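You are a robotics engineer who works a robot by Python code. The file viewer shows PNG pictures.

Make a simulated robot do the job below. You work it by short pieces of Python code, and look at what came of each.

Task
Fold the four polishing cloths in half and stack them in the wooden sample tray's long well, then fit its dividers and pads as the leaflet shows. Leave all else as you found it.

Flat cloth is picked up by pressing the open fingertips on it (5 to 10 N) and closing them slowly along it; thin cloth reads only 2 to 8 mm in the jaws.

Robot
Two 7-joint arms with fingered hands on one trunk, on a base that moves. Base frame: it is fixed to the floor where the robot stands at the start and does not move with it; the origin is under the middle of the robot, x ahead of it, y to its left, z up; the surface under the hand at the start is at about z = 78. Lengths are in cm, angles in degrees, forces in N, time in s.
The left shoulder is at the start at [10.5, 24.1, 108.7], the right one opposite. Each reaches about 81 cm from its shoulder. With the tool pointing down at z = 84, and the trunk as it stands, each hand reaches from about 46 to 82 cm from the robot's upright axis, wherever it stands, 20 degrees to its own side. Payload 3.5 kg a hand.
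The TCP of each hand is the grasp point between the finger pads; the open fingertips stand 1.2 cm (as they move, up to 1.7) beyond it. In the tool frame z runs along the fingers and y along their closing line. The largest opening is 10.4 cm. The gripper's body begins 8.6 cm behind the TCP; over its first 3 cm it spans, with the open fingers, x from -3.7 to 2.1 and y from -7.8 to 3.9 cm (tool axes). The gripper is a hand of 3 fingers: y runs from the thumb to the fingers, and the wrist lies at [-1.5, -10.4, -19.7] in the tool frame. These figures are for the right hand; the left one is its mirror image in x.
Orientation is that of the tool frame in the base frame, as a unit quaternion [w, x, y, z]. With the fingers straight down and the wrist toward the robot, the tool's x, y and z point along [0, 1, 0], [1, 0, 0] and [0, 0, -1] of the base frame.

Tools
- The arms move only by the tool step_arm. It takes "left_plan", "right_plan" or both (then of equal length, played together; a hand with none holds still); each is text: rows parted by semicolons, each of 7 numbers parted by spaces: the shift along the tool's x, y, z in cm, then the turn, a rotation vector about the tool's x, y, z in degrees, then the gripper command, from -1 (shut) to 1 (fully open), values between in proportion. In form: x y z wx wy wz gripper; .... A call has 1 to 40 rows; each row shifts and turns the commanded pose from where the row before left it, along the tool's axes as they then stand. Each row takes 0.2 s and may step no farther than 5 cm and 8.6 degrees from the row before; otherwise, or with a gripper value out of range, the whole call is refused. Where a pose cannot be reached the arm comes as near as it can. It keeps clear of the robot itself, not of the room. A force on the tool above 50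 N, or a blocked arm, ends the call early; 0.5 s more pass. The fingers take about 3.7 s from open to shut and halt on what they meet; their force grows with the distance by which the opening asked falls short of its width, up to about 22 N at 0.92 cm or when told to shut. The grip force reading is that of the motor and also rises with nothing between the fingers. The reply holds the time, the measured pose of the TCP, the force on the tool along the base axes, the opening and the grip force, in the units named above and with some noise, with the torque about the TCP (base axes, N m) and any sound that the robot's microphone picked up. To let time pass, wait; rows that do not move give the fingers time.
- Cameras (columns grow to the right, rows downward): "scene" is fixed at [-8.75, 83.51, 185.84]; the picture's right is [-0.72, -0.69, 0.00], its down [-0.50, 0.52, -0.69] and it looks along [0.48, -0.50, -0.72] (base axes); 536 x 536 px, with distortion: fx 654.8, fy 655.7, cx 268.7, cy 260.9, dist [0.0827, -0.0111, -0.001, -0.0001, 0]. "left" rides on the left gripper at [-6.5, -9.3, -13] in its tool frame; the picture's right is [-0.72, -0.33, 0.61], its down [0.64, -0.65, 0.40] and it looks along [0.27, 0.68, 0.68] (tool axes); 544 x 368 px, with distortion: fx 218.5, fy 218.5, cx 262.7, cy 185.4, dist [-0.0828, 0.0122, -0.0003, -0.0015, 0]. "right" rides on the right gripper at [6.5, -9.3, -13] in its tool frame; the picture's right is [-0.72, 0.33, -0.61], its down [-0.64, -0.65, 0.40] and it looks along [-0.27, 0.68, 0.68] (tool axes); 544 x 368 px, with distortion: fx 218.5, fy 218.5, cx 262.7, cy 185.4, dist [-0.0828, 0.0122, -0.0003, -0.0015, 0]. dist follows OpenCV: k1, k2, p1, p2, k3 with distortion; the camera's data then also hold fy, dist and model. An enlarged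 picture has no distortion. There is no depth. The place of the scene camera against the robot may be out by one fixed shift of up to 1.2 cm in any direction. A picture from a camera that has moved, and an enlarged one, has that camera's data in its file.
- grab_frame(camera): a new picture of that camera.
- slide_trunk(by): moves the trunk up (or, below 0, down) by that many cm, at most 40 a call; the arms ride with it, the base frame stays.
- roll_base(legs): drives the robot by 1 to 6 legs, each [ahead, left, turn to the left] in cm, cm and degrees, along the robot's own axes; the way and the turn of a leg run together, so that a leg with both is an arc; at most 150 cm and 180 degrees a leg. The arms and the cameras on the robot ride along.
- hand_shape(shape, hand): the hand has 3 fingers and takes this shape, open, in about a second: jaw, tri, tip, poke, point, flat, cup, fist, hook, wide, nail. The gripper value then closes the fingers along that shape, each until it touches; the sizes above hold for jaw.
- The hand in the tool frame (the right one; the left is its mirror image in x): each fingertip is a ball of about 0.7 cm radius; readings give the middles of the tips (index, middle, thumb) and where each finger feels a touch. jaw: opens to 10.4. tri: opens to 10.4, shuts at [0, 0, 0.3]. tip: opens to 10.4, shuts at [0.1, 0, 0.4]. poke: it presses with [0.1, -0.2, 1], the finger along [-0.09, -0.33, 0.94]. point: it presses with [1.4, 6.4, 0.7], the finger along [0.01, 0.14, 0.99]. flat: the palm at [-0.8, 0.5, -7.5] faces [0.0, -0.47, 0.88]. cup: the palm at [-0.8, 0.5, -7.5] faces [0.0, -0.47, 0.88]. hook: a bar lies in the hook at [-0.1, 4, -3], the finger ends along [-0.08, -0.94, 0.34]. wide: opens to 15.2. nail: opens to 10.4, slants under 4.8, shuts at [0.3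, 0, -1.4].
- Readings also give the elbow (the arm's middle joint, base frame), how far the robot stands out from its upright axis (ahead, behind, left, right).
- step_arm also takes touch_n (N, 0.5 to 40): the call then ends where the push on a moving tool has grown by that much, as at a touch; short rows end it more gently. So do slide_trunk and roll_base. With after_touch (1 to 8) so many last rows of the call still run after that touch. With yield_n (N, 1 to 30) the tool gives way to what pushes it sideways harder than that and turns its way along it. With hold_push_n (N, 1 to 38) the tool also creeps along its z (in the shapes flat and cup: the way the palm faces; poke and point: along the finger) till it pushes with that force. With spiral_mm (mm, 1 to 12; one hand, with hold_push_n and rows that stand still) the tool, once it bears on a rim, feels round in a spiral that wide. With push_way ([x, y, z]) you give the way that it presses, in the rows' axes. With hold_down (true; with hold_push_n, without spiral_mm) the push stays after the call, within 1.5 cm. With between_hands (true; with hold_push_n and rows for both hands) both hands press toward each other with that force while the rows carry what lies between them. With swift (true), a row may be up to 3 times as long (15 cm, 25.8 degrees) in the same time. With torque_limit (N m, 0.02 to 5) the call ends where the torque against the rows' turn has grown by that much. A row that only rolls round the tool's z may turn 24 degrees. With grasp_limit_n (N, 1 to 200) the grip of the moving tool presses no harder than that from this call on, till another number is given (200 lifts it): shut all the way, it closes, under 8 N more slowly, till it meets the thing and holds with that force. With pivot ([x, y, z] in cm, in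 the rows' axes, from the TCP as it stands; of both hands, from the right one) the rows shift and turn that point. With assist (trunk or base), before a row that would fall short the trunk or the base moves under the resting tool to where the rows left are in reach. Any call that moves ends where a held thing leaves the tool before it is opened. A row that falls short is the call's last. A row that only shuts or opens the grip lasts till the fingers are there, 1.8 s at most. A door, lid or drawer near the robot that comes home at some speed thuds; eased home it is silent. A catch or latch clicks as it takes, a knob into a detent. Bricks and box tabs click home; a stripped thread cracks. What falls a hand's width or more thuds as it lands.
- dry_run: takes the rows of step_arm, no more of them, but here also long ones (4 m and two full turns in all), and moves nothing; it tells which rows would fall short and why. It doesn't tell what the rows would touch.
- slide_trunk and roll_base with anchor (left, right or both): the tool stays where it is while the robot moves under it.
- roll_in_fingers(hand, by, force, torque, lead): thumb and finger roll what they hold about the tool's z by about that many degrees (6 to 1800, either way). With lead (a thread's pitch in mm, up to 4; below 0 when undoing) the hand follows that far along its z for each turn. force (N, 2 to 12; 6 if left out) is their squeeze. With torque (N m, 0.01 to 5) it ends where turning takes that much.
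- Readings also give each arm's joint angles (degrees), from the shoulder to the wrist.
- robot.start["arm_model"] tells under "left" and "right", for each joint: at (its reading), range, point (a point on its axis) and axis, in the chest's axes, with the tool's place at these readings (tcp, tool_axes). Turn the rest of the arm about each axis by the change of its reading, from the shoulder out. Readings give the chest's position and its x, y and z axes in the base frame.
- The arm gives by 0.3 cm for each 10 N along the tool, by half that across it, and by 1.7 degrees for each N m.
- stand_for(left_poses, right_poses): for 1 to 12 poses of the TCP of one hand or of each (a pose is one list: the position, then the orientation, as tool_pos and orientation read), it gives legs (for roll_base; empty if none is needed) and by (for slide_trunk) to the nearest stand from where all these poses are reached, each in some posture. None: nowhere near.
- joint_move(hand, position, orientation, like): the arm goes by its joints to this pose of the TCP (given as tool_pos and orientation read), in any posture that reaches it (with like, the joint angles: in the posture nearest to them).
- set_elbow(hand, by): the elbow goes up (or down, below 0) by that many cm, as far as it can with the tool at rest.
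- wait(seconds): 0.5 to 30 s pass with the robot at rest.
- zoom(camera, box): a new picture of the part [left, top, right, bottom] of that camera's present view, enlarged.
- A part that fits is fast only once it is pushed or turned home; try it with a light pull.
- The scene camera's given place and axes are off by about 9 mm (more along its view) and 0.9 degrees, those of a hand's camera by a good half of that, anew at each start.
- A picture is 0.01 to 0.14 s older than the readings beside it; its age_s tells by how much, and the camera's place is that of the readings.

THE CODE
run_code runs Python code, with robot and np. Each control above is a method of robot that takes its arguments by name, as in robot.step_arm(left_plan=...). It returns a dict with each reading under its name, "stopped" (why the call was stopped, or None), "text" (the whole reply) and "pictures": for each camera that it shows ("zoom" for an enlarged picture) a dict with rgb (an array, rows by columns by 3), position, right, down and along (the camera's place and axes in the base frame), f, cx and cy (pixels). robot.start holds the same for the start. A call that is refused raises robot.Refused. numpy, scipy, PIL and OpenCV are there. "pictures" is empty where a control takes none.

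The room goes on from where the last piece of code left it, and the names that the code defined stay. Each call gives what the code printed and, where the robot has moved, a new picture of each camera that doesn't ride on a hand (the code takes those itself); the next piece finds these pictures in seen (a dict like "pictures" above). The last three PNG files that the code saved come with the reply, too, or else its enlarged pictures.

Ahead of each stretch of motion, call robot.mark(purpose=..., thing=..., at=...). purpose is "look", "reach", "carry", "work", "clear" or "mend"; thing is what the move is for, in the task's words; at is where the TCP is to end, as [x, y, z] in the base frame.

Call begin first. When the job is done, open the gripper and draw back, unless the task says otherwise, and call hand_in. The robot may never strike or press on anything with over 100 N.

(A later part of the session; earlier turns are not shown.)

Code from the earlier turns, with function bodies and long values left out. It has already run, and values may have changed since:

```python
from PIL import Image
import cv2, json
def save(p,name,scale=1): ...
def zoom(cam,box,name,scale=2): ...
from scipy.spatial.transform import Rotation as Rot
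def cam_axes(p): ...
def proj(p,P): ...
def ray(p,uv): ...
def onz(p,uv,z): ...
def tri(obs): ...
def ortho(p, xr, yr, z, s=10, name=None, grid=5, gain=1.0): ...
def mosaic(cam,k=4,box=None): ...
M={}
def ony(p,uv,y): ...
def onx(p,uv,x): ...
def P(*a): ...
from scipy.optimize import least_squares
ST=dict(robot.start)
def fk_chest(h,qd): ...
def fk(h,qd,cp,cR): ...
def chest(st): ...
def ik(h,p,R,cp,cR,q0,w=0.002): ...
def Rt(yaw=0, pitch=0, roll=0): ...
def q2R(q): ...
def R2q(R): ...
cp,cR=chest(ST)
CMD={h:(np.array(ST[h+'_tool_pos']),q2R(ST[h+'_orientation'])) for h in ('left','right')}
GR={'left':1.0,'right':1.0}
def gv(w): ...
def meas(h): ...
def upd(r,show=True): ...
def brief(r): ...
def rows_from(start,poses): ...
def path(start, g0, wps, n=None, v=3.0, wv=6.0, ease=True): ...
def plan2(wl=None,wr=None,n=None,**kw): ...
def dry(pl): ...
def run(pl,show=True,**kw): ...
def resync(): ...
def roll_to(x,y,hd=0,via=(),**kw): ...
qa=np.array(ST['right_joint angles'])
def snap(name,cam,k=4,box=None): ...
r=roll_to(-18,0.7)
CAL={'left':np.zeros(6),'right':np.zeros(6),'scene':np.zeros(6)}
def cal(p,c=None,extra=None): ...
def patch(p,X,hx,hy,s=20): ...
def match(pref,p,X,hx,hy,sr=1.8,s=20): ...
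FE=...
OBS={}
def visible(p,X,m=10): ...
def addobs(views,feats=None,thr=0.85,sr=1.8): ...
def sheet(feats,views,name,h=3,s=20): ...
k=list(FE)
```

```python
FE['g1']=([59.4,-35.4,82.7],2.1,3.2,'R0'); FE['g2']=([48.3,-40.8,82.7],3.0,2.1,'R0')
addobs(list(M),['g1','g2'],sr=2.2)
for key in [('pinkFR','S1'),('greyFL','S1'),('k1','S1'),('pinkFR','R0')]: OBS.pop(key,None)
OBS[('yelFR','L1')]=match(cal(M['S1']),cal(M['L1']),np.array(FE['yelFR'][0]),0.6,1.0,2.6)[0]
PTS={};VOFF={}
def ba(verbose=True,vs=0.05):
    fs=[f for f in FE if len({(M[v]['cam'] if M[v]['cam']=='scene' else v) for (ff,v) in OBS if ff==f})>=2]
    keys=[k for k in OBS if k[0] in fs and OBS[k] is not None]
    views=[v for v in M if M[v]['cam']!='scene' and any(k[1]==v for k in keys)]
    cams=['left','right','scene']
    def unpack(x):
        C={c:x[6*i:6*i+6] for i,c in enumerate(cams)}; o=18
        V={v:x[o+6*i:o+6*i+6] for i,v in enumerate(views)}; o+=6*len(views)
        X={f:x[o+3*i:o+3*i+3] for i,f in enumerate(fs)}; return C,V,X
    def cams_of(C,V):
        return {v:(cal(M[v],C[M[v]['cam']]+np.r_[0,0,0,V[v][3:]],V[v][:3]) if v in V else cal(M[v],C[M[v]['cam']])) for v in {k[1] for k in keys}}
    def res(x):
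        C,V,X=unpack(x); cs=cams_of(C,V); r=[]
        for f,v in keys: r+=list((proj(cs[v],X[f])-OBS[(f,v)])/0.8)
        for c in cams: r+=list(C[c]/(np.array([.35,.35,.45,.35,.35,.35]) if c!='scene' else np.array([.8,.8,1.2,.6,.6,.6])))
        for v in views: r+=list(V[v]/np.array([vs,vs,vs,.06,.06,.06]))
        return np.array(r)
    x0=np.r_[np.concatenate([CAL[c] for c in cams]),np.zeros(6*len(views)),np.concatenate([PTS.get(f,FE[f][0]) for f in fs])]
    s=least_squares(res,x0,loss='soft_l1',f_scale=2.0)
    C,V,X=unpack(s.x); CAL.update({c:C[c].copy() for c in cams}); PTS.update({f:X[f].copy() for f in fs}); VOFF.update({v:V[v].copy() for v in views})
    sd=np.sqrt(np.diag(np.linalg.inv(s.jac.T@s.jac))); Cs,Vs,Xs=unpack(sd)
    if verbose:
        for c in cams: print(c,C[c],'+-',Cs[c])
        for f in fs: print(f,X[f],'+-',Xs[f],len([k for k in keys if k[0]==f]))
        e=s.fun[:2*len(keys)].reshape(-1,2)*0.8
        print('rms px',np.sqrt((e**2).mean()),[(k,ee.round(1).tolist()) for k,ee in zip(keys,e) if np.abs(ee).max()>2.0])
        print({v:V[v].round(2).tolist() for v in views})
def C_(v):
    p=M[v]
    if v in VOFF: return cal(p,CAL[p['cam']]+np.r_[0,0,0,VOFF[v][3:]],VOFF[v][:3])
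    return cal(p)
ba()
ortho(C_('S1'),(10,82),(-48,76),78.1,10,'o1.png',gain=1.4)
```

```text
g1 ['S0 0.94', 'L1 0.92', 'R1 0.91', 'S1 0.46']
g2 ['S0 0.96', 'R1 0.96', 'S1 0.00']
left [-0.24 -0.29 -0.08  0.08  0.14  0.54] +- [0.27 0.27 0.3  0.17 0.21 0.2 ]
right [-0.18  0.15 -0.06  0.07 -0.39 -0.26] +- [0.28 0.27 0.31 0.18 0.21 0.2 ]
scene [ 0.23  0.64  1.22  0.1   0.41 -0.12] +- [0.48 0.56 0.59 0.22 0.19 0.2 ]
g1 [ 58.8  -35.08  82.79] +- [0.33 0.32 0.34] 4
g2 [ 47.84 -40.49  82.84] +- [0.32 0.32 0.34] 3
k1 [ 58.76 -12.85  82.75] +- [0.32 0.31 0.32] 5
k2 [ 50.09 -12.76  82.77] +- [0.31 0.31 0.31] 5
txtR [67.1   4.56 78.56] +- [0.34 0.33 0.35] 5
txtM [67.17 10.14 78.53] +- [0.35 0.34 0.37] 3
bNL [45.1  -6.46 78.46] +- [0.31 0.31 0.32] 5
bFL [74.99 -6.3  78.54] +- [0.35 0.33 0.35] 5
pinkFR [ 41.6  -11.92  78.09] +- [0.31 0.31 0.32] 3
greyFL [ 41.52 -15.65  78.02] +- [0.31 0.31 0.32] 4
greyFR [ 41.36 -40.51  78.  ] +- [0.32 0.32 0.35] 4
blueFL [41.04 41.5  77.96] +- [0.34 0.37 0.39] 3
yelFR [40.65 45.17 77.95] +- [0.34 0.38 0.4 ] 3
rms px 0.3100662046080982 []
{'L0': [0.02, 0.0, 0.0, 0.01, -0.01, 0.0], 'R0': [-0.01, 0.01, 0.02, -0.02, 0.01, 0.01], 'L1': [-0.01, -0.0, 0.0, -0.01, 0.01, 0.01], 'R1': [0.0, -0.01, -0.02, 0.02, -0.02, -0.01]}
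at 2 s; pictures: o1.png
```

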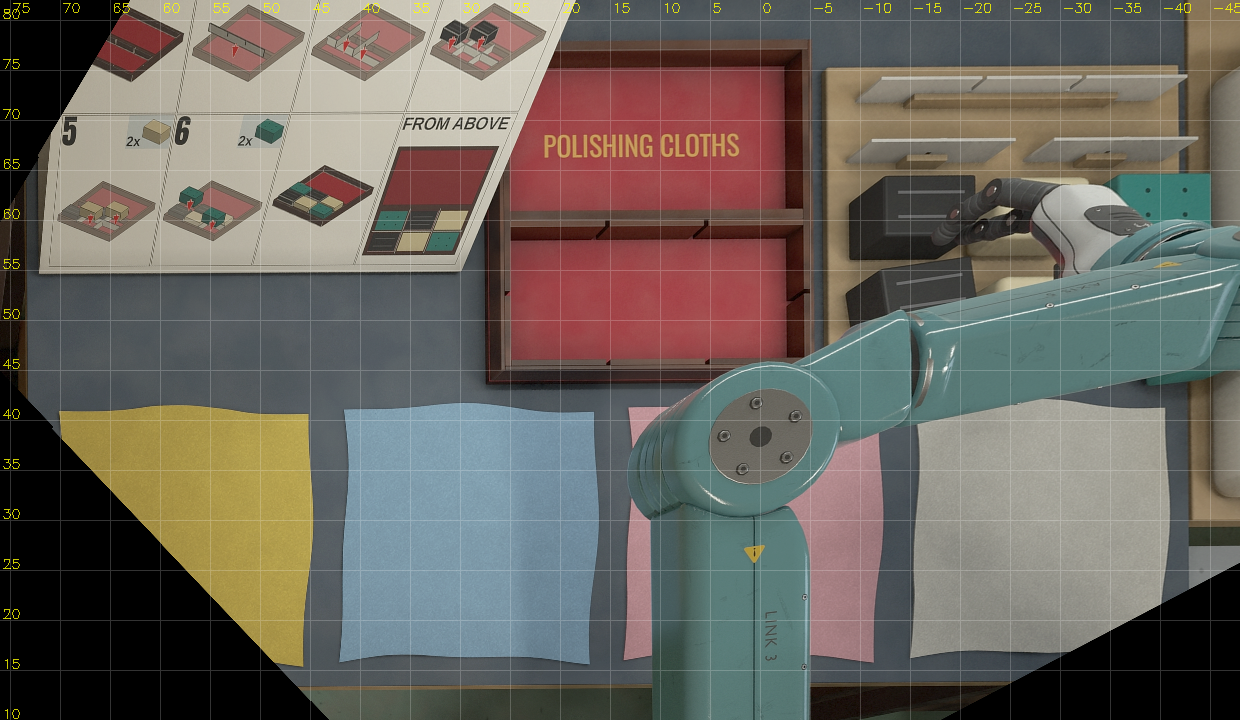

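```python
def crop(p,uv,h=100,sc=3,marks=()):
    u,v=int(uv[0]),int(uv[1]); im=cv2.copyMakeBorder(p['rgb'],h,h,h,h,0)[v:v+2*h,u:u+2*h]
    im=np.clip(255*(im/255.)**(1/1.6),0,255).astype(np.uint8)
    im=cv2.resize(im,None,fx=sc,fy=sc,interpolation=cv2.INTER_CUBIC)
    for m,r in marks: cv2.circle(im,(int((m[0]-u+h+.5)*sc),int((m[1]-v+h+.5)*sc)),int(r*sc),(255,255,0),1)
    return im
out=[]
for h,v in(('left','L1'),('right','R1')):
    p=C_(v); tp,tR=M[v]['tool']; T=np.array(ST[h+'_fingertips'])@tR.T+tp
    mk=[(proj(p,X),0.7*p['f']/((X-p['position'])@p['along'])) for X in T]
    out.append(np.hstack([crop(p,(mk[0][0]+mk[1][0])/2,100,2.5,mk),crop(p,mk[2][0],100,2.5,mk)]))
Image.fromarray(np.vstack(out)).save('o1.png')
```

```text
at 2 s; pictures: o1.png
```

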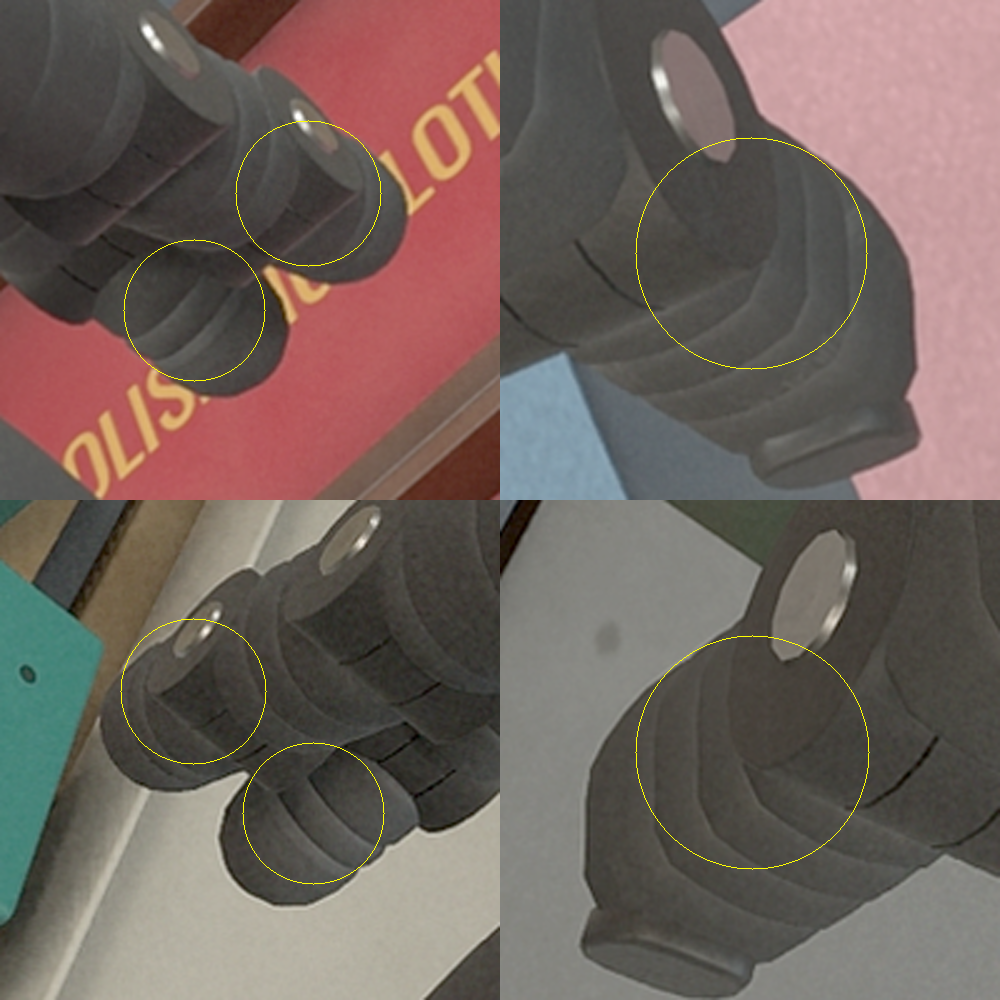

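```python
robot.mark(purpose='reach',thing='pink polishing cloth',at=[28.85,10.2,79.2])
pl=plan2([((28.85,10.2,88),Rt(),gv(5))],None,v=2.2)
print(len(pl['left']))
r=run(pl); print(r['left_fingertips'],r['left_joint angles'])
cp,cR=chest(ST)
qb,e=ik('right',np.array([28.55,-8.5,88]),Rt(),cp,cR,[97,33,-84,128,50,-97,92]); print(qb,e)
robot.mark(purpose='reach',thing='pink polishing cloth',at=[28.55,-8.5,79.2])
try:
    r=robot.joint_move(hand='right',position=[28.55,-8.5,88],orientation=R2q(Rt()),like=[float(a) for a in qb]); upd(r); CMD['right']=meas('right'); print(r['right_joint angles'])
except robot.Refused as e: print('refused',e)
```

```text
12
t 4.7 stopped: None base [-17.91, 0.31, -0.0]
  left [28.86, 10.22, 87.99] ypr [ 0.2  0.2 -0. ] F [0.3, 0.1, 0.3] w 4.79 gf 0.1
  right [23.78, -36.9, 103.04] ypr [ 0.2 -0.   0. ] F [0.0, 0.0, 0.0] w 10.36 gf 0.1
   left joints allow a turn about the tool's z of : [250.0, -120.0]
[[-0.63, 3.11, 0.42], [1.06, 3.18, 0.44], [-0.03, -3.04, 0.23]] [96.1, 35.2, -84.5, 131.7, 48.8, -97.6, 91.8]
[ 96.54  33.67 -84.96 131.55  49.15 -98.33  93.19] 6.058361264883561e-05
t 9.8 stopped: None base [-17.91, 0.31, -0.0]
  left [28.86, 10.21, 88.01] ypr [0.2 0.1 0.1] F [-0.2, 0.0, 0.0] w 4.95 gf 0.0
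  right [28.52, -8.46, 88.05] ypr [-0.2  0.2  0. ] F [0.0, 0.4, -0.2] w 10.36 gf 0.0
[93.9, 33.3, -82.3, 131.7, 47.9, -100.4, 92.0]
at 10 s; pictures: scene
```

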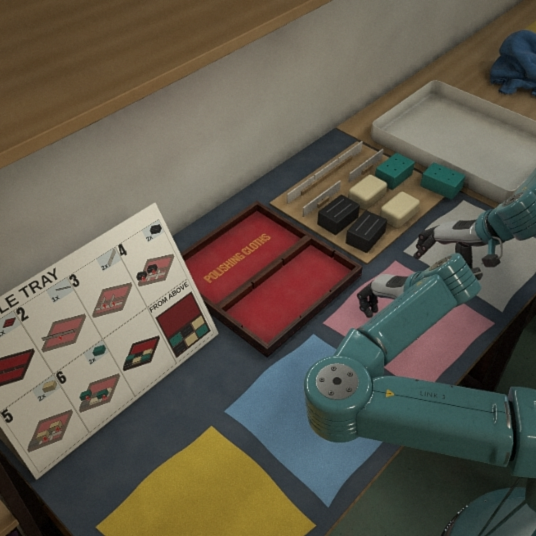

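```python
snap('L2','left');snap('R2','right');snap('S2','scene',4,[170,80,536,420])
addobs(['L2','R2','S2'],sr=1.0,thr=0.9)
ortho(C_('L2'),(12,50),(-16,20),78.1,18,'o1.png',gain=1.2,grid=2)
ortho(C_('R2'),(12,50),(-16,20),78.1,18,'o2.png',gain=1.2,grid=2)
ortho(C_('S2'),(42,80),(-46,30),80.8,16,'o3.png',gain=1.5)
```

```text
g1 ['R2 0.17', 'S2 0.90']
g2 ['R2 0.06', 'S2 0.87']
k1 ['L2 0.97', 'R2 0.89', 'S2 0.96']
k2 ['L2 0.93', 'R2 0.75', 'S2 0.93']
txtR ['L2 0.97', 'R2 0.95', 'S2 0.96']
txtM ['L2 0.99', 'R2 0.96', 'S2 0.99']
txtL ['L2 0.81', 'R2 0.98', 'S2 1.00']
bNL ['L2 0.94', 'R2 0.95', 'S2 0.96']
bFL ['L2 0.99', 'R2 0.99', 'S2 0.97']
pinkFR ['L2 0.99', 'R2 0.99', 'S2 0.99']
greyFL ['L2 0.95', 'R2 0.98', 'S2 0.99']
greyFR ['R2 1.00', 'S2 1.00']
greyNR []
pinkFL ['L2 0.00', 'R2 0.99', 'S2 1.00']
blueFL ['L2 0.92', 'S2 0.96']
yelFR ['L2 0.89']
at 10 s; pictures: o1.png, o2.png, o3.png
```

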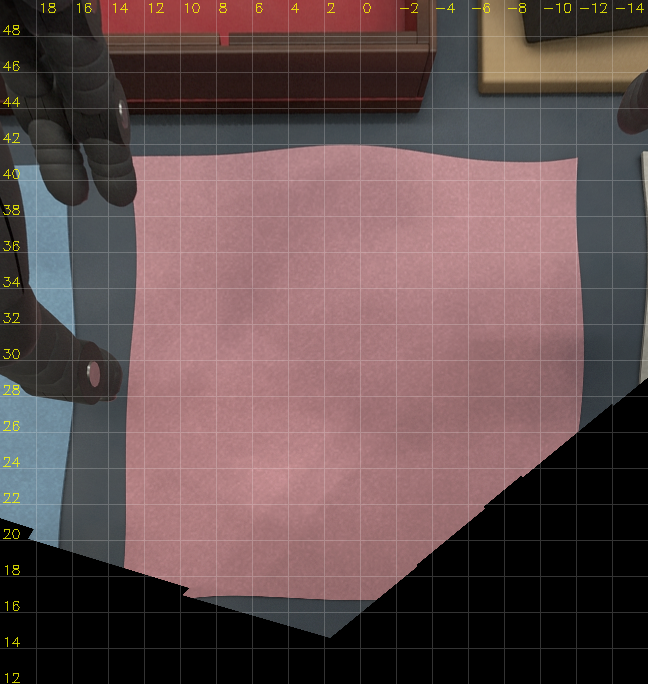

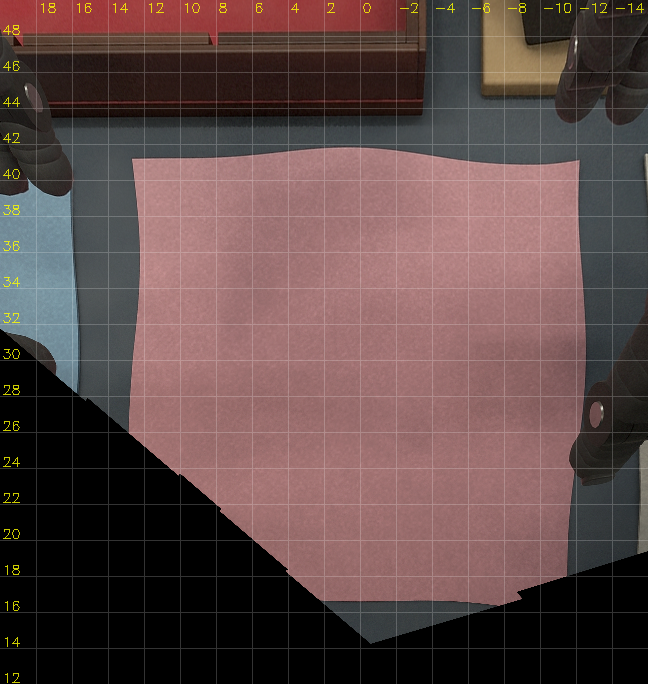

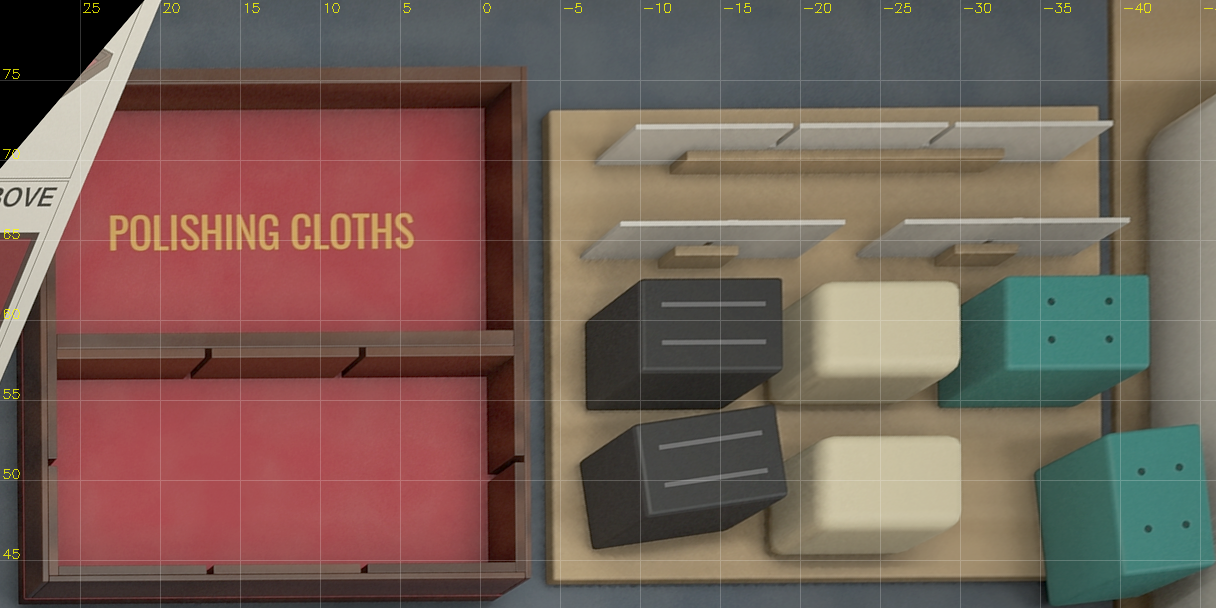

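```python
OBS.pop(('blueFL','L2'),None); OBS.pop(('greyFL','L2'),None)
ba(False)
Rp=Rt(0,1.5)
robot.mark(purpose='reach',thing='pink polishing cloth',at=[28.9,10.2,79.2])
pl=plan2([((28.9,10.2,79.8),Rp,gv(5))],[((28.65,-8.5,79.8),Rp,gv(5))],n=10)
r=run(pl)
def hold(n,gl=None,gr=None,hands=('left','right')):
    out={}
    for h,g in (('left',gl),('right',gr)):
        if h in hands:
            g=GR[h] if g is None else g
            out[h]=[(CMD[h][0],CMD[h][1],GR[h]+(g-GR[h])*(i+1)/n) for i in range(n)]
    return out
r=run(hold(5),hold_push_n=7)
print(r['text'])
```

```text
t 12.4 stopped: None base [-17.91, 0.31, -0.0]
  left [28.93, 10.19, 79.82] ypr [ 0.2  1.5 -0. ] F [0.0, 0.1, 0.7] w 4.95 gf 0.1
  right [28.55, -8.59, 79.81] ypr [ 0.2  1.2 -0.1] F [0.4, 0.0, 0.6] w 5.18 gf 0.8
   left joints allow a turn about the tool's z of : [250.0, -80.0]
   right joints allow a turn about the tool's z of : [80.0, -250.0]
t 13.6 stopped: None base [-17.91, 0.31, -0.0]
  left [28.94, 10.16, 79.32] ypr [ 0.2  1.3 -0. ] F [-0.1, 0.6, 8.1] w 4.95 gf 0.1
  right [28.62, -8.53, 79.26] ypr [ 0.2  1.  -0. ] F [-0.8, 0.0, 7.1] w 5.02 gf 0.0
   left_mean force : [0.01, 0.18, 4.3]
   right_mean force : [-0.29, 0.16, 4.45]
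   left joints allow a turn about the tool's z of : [250.0, -80.0]
   right joints allow a turn about the tool's z of : [80.0, -250.0]
t: 13.6
left_tool_pos: [28.94, 10.16, 79.32]
left_orientation: [0.008, 0.706, 0.708, 0.008]
left_ft_force: [-0.1, 0.6, 8.1]
left_mean force: [0.01, 0.18, 4.3]
left_ft_torque: [0.03, 0.28, -0.01]
left_grip_width: 4.95
left_finger_force: 0.1
left_shape: jaw
left_fingertips: [[-0.6, 3.23, 0.38], [1.06, 3.18, 0.44], [-0.05, -3.29, 0.42]]
left_joint angles: [86.5, 35.2, -94.1, 128.4, 32.1, -90.8, 94.5]
left_elbow: [17.3, 39.6, 100.8]
right_tool_pos: [28.62, -8.53, 79.26]
right_orientation: [0.006, 0.706, 0.708, 0.006]
right_ft_force: [-0.8, 0.0, 7.1]
right_mean force: [-0.29, 0.16, 4.45]
right_ft_torque: [-0.06, 0.24, -0.04]
right_grip_width: 5.02
right_finger_force: 0.0
right_shape: jaw
right_fingertips: [[0.56, 3.18, 0.42], [-1.09, 3.17, 0.34], [-0.02, -3.43, 0.27]]
right_joint angles: [84.5, 33.9, -92.1, 128.1, 31.8, -92.6, 93.7]
right_elbow: [17.5, -38.0, 99.9]
left joints allow a turn about the tool's z of: [250.0, -80.0]
right joints allow a turn about the tool's z of: [80.0, -250.0]
trunk travel left (down, up): [-18.6, 56.8]
robot x, y, heading: [-17.91, 0.31, -0.0]
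stands out: [54.0, 24.0, 45.0, 44.0]
chest position: [-9.69, 0.44, 109.22]
chest axes: [[0.9718, 0.0017, -0.2356], [-0.0017, 1.0, 0.0], [0.2356, 0.0004, 0.9718]]
at 14 s; pictures: scene
```

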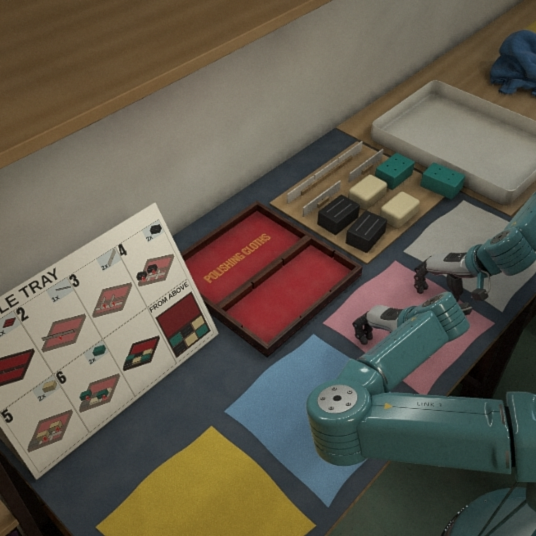

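```python
robot.mark(purpose='work',thing='pink polishing cloth',at=[28.9,10.2,79.2])
def rel(n,dp=(0,0,0),dpitch=0,g=None,hands=('left','right'),still=0):
    out={}
    for h in hands:
        gg=GR[h] if g is None else g
        out[h]=[(CMD[h][0]+np.array(dp)*u,Rot.from_euler('y',-dpitch*u,degrees=True).as_matrix()@CMD[h][1],GR[h]+(gg-GR[h])*u) for u in [min(1,(i+1)/n) for i in range(n+still)]]
    return out
r=run(rel(2,dpitch=-2.3,still=2),hold_push_n=7)
for h in('left','right'): print(r[h+'_ft_torque'],r[h+'_fingertips'])
```

```text
t 15.0 stopped: None base [-17.91, 0.31, -0.0]
  left [28.97, 10.16, 79.34] ypr [-0.4 -0.2 -0. ] F [0.3, -1.3, 6.3] w 5.02 gf 0.0
  right [28.63, -8.49, 79.22] ypr [ 0.3 -0.6  0.1] F [-0.3, 1.0, 6.2] w 4.98 gf 0.0
   left_mean force : [0.29, -0.18, 5.93]
   right_mean force : [-0.37, 0.43, 5.64]
   left joints allow a turn about the tool's z of : [240.0, -80.0]
   right joints allow a turn about the tool's z of : [80.0, -250.0]
[0.04, -0.14, -0.06] [[-0.6, 3.23, 0.38], [1.06, 3.18, 0.44], [-0.05, -3.29, 0.42]]
[-0.06, -0.19, 0.0] [[0.56, 3.18, 0.42], [-1.09, 3.17, 0.34], [-0.02, -3.33, 0.29]]
at 15 s; pictures: scene
```

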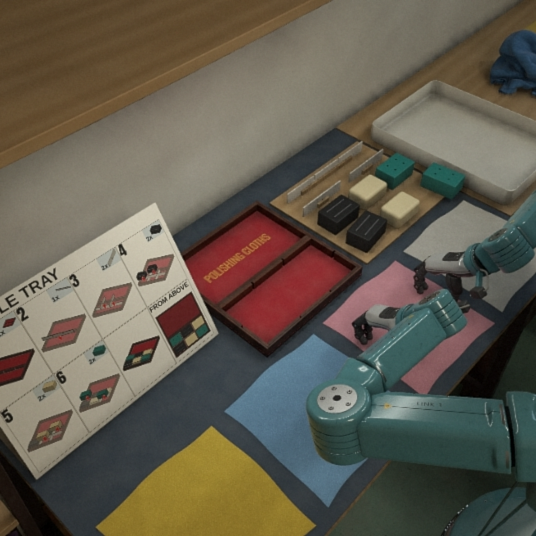

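```python
a=rel(1,dpitch=0.8)
pl={h:a[h]+[(a[h][0][0],a[h][0][1],GR[h]+(-1-GR[h])*min(1,(i+1)/13)) for i in range(16)] for h in a}
r=run(pl,hold_push_n=8)
for h in('left','right'): print(r[h+'_ft_torque'],r[h+'_fingertips'])
def look(cams=('left','right'),sc=2):
    for c in cams: save(robot.grab_frame(camera=c)['pictures'][c],c[0]+'.png',sc)
look(); zoom('scene',[310,240,510,410],'z1.png');
```

```text
t 20.7 stopped: None base [-17.91, 0.3, -0.0]
  left [29.09, 9.95, 79.21] ypr [-0.2  0.7 -0.4] F [2.6, -2.8, 9.7] w 0.69 gf 22.2
  right [28.75, -8.57, 79.1] ypr [0.3 0.3 0.3] F [1.3, -0.5, 8.6] w 0.69 gf 21.8
   left_mean force : [2.5, 0.12, 7.83]
   right_mean force : [1.95, 0.42, 7.72]
   left joints allow a turn about the tool's z of : [250.0, -80.0]
   right joints allow a turn about the tool's z of : [80.0, -250.0]
[-0.07, -0.03, -0.04] [[-0.33, 0.86, 0.32], [1.18, 0.78, 0.17], [0.08, -0.5, 0.16]]
[0.07, -0.09, -0.04] [[0.56, 0.98, 0.28], [-1.2, 0.68, 0.14], [0.21, -0.13, 0.03]]
at 21 s; pictures: scene, l.png, r.png, z1.png
```

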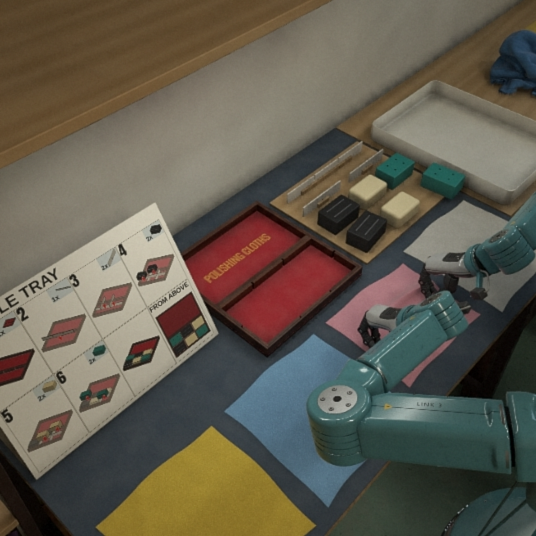

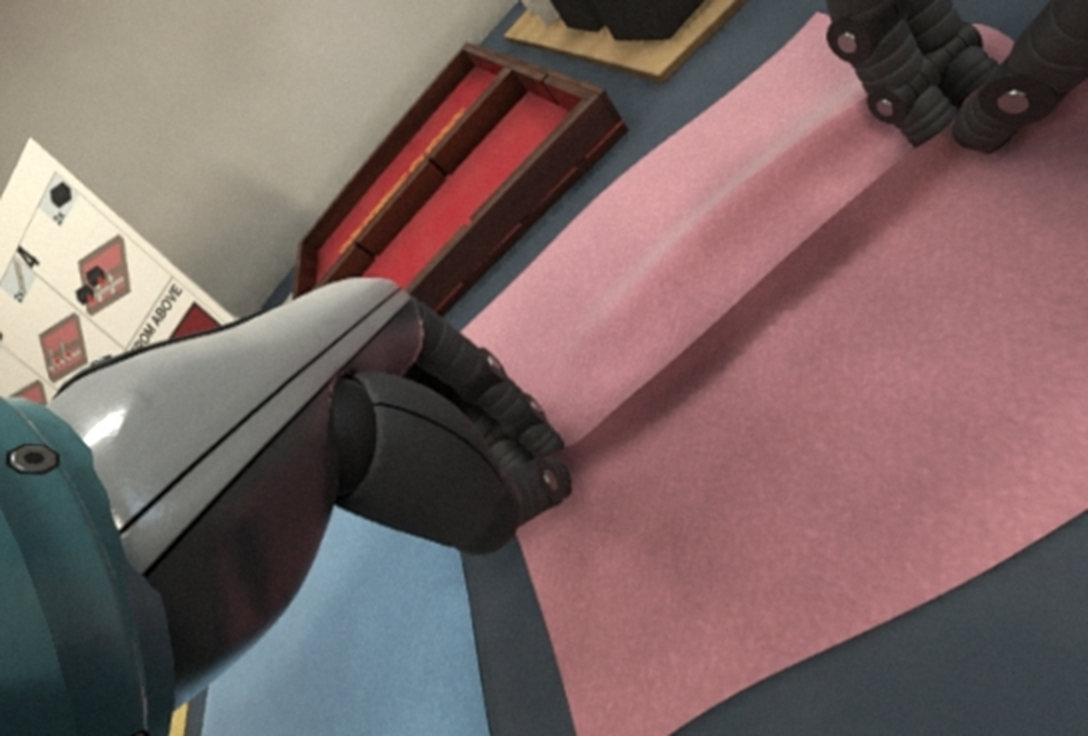

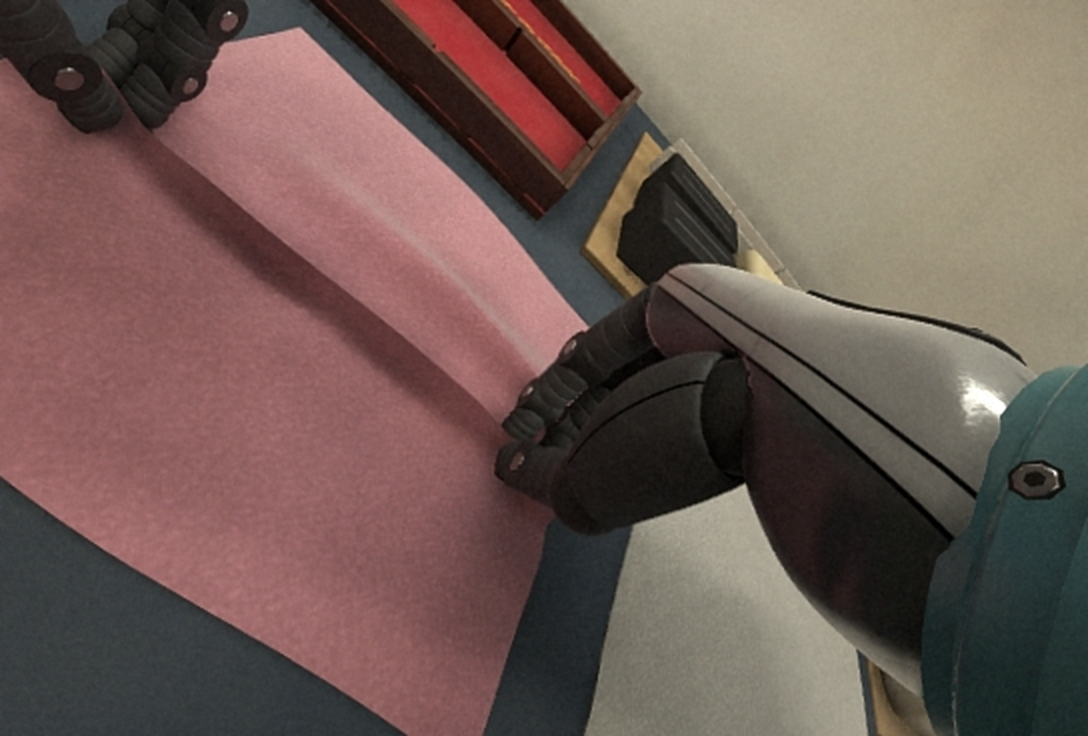

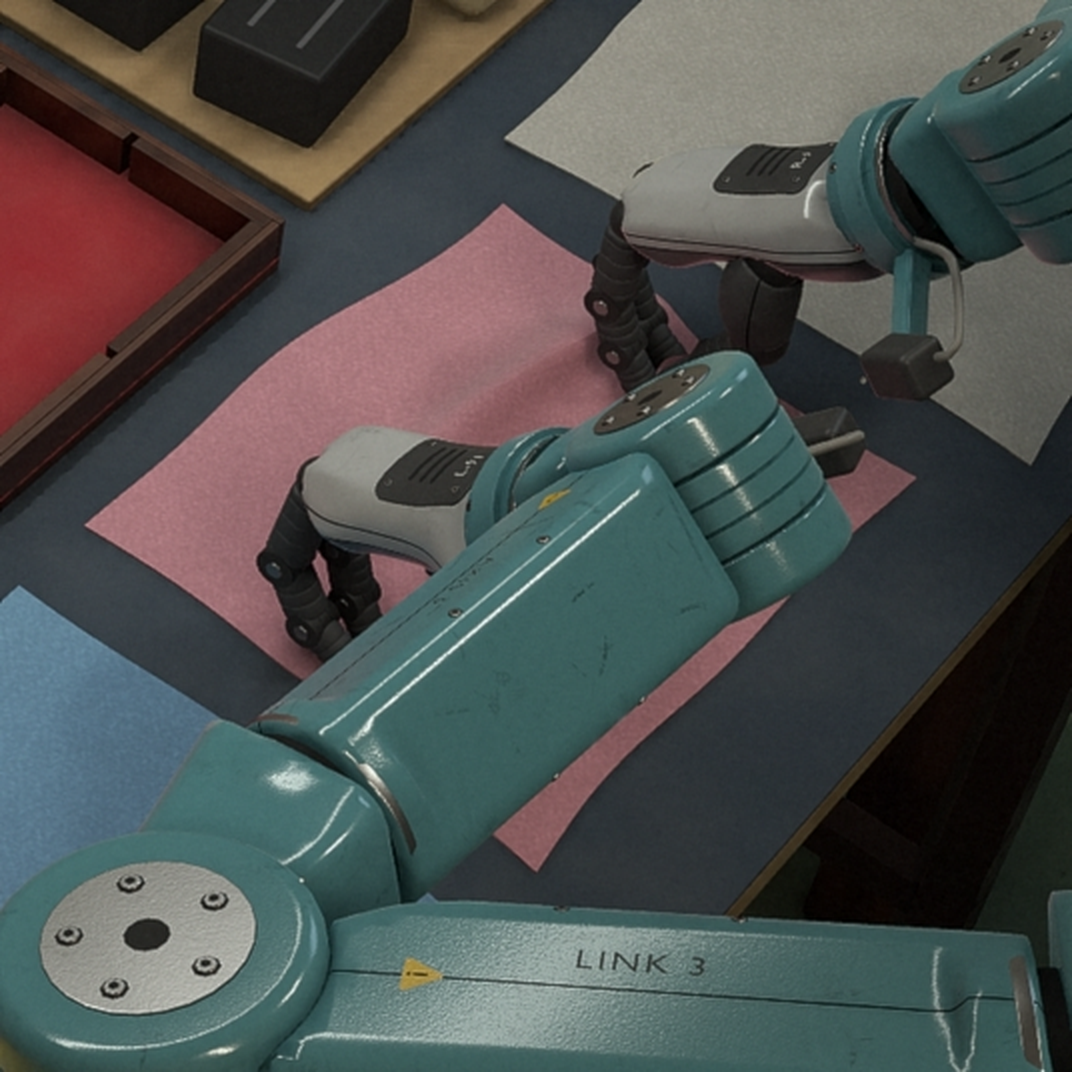

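```python
snap('tS','scene',4,[300,230,520,420])
ortho(C_('tS'),(12,46),(-16,18),78.1,24,'o1.png',gain=1.3,grid=2)
M.pop('tS')
zoom('left',[380,0,544,110],'z1.png'); zoom('right',[0,0,164,110],'z2.png');
```

```text
at 21 s; pictures: o1.png, z1.png, z2.png
```

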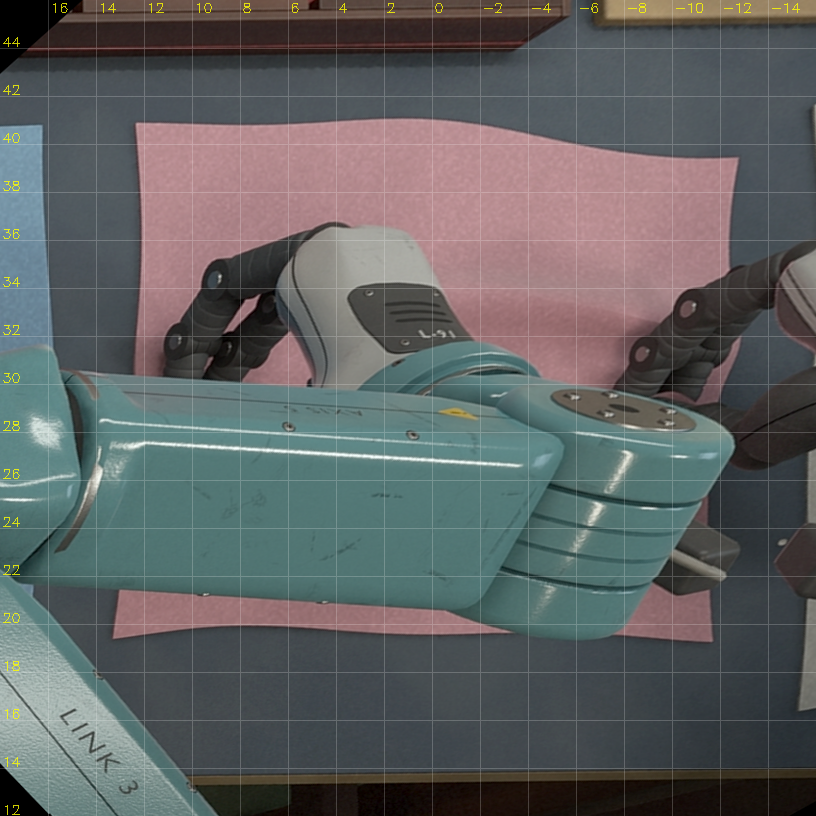

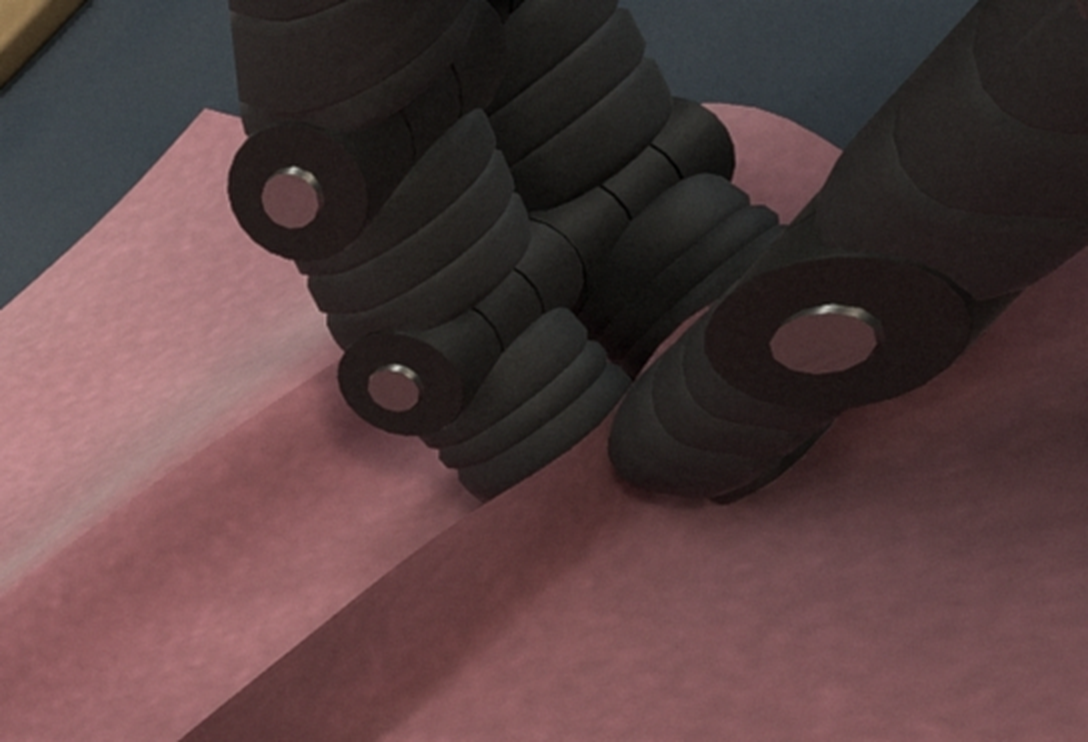

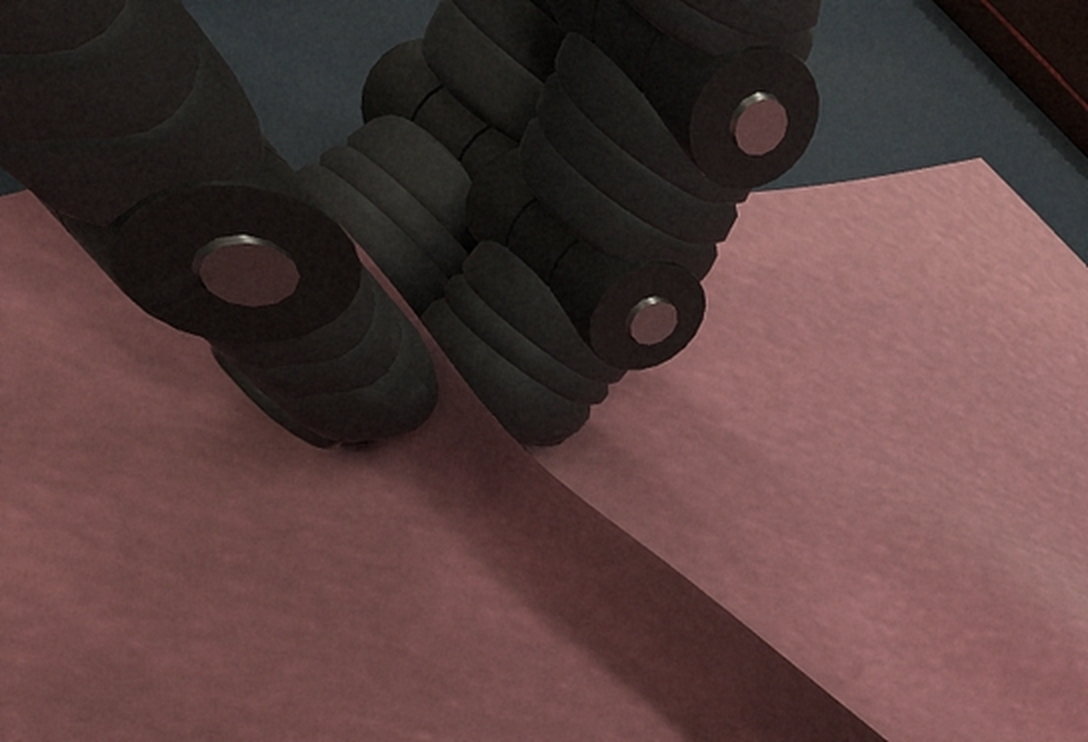

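```python
def run(pl,show=True,**kw):
    r=robot.step_arm(**{h+'_plan':rows_from(CMD[h],ps) for h,ps in pl.items()},**kw); upd(r,show)
    for h,ps in pl.items():
        GR[h]=ps[-1][2]; m=meas(h)
        if r['stopped'] or 'hold_push_n' in kw or np.linalg.norm(m[0]-ps[-1][0])>0.12 or Rot.from_matrix(m[1]@ps[-1][1].T).magnitude()>np.radians(0.5): CMD[h]=m
        else: CMD[h]=(np.array(ps[-1][0]),ps[-1][1])
    return r
_brief=brief
def brief(r): _brief({k:v for k,v in r.items() if 'joints allow' not in k})
robot.mark(purpose='mend',thing='pink polishing cloth',at=[30.1,10.0,79.3])
pl={}
for h,w,dx in(('left',2.8,1.05),('right',2.4,0.85)):
    p,R=CMD[h]
    pl[h]=[(p+[dx*u,0,0.75*min(1,2.5*u)],R,gv(0.7+(w-0.7)*u)) for u in (0.2,0.4,0.6,0.8,1,1)]
r=run(pl)
for h in('left','right'): print(r[h+'_ft_torque'],r[h+'_fingertips'])
def cloth_view(box,xr,yr,z=78.1,name='o1.png',s=24):
    snap('tS','scene',4,box); im=ortho(C_('tS'),xr,yr,z,s,name,gain=1.3,grid=2); return M.pop('tS')
cloth_view([300,230,520,420],(12,46),(-16,18)); look()
```

```text
t 22.1 stopped: None base [-17.91, 0.31, -0.0]
  left [29.91, 10.21, 79.5] ypr [-0.2  0.2  0. ] F [0.0, -0.1, 0.0] w 2.77 gf 0.0
  right [29.46, -8.51, 79.5] ypr [ 0.4 -0.2  0.1] F [0.1, 0.0, 0.2] w 2.18 gf 0.0
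[0.02, 0.0, 0.01] [[-0.57, 2.1, 0.36], [1.16, 2.1, 0.44], [0.03, -2.18, 0.27]]
[0.01, 0.03, 0.0] [[0.56, 1.89, 0.43], [-1.06, 1.95, 0.38], [0.02, -2.11, 0.25]]
at 22 s; pictures: scene, o1.png, l.png, r.png
```

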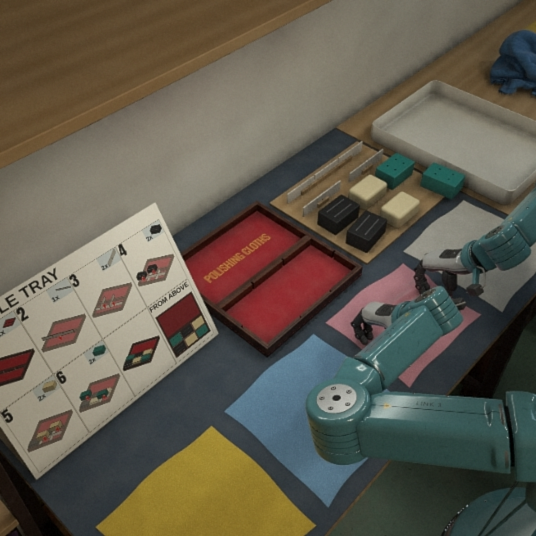

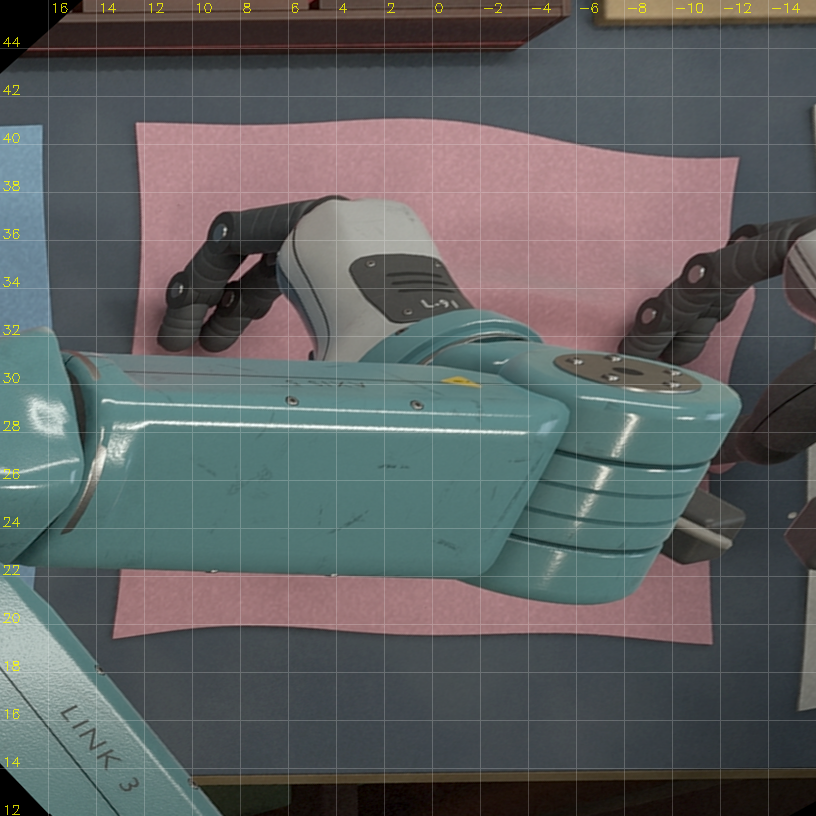

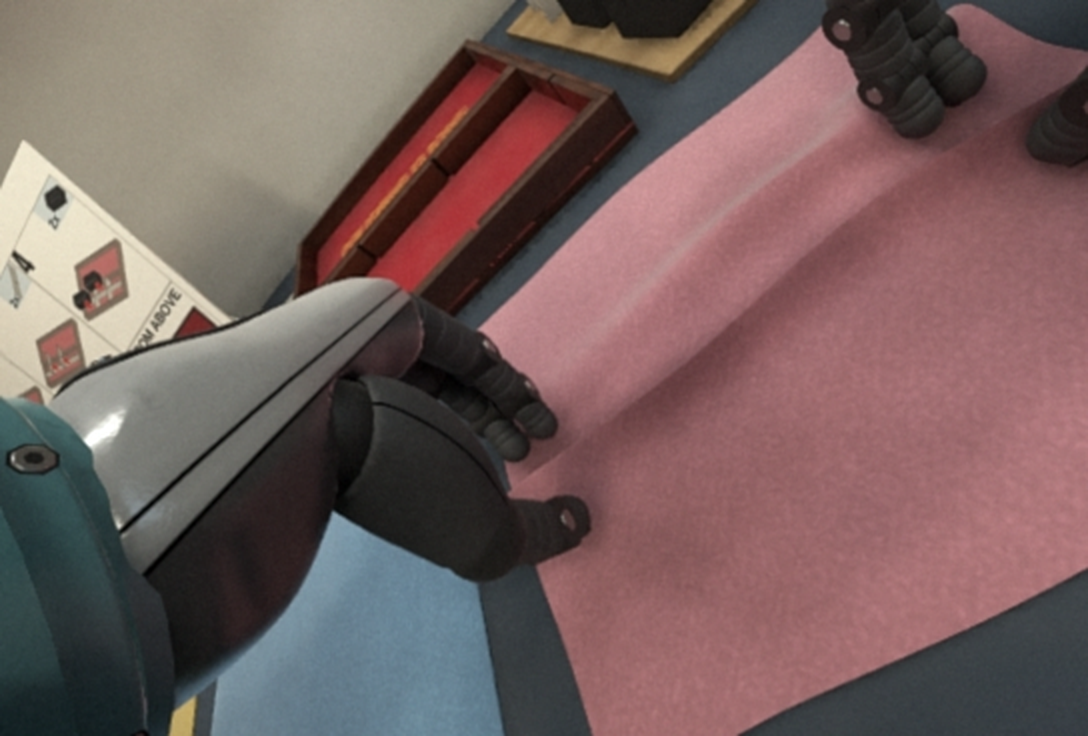

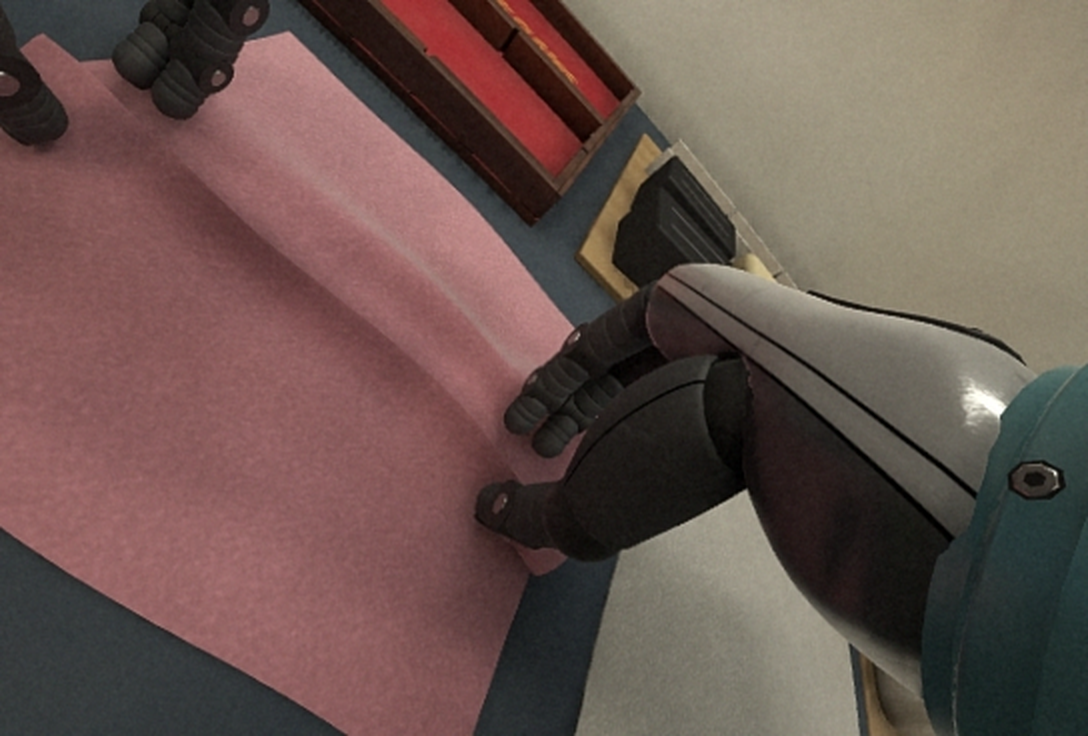

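```python
zoom('left',[404,0,544,95],'z1.png'); zoom('right',[0,0,140,95],'z2.png'); zoom('scene',[410,270,500,360],'z3.png');
```

```text
at 22 s; pictures: z1.png, z2.png, z3.png
```

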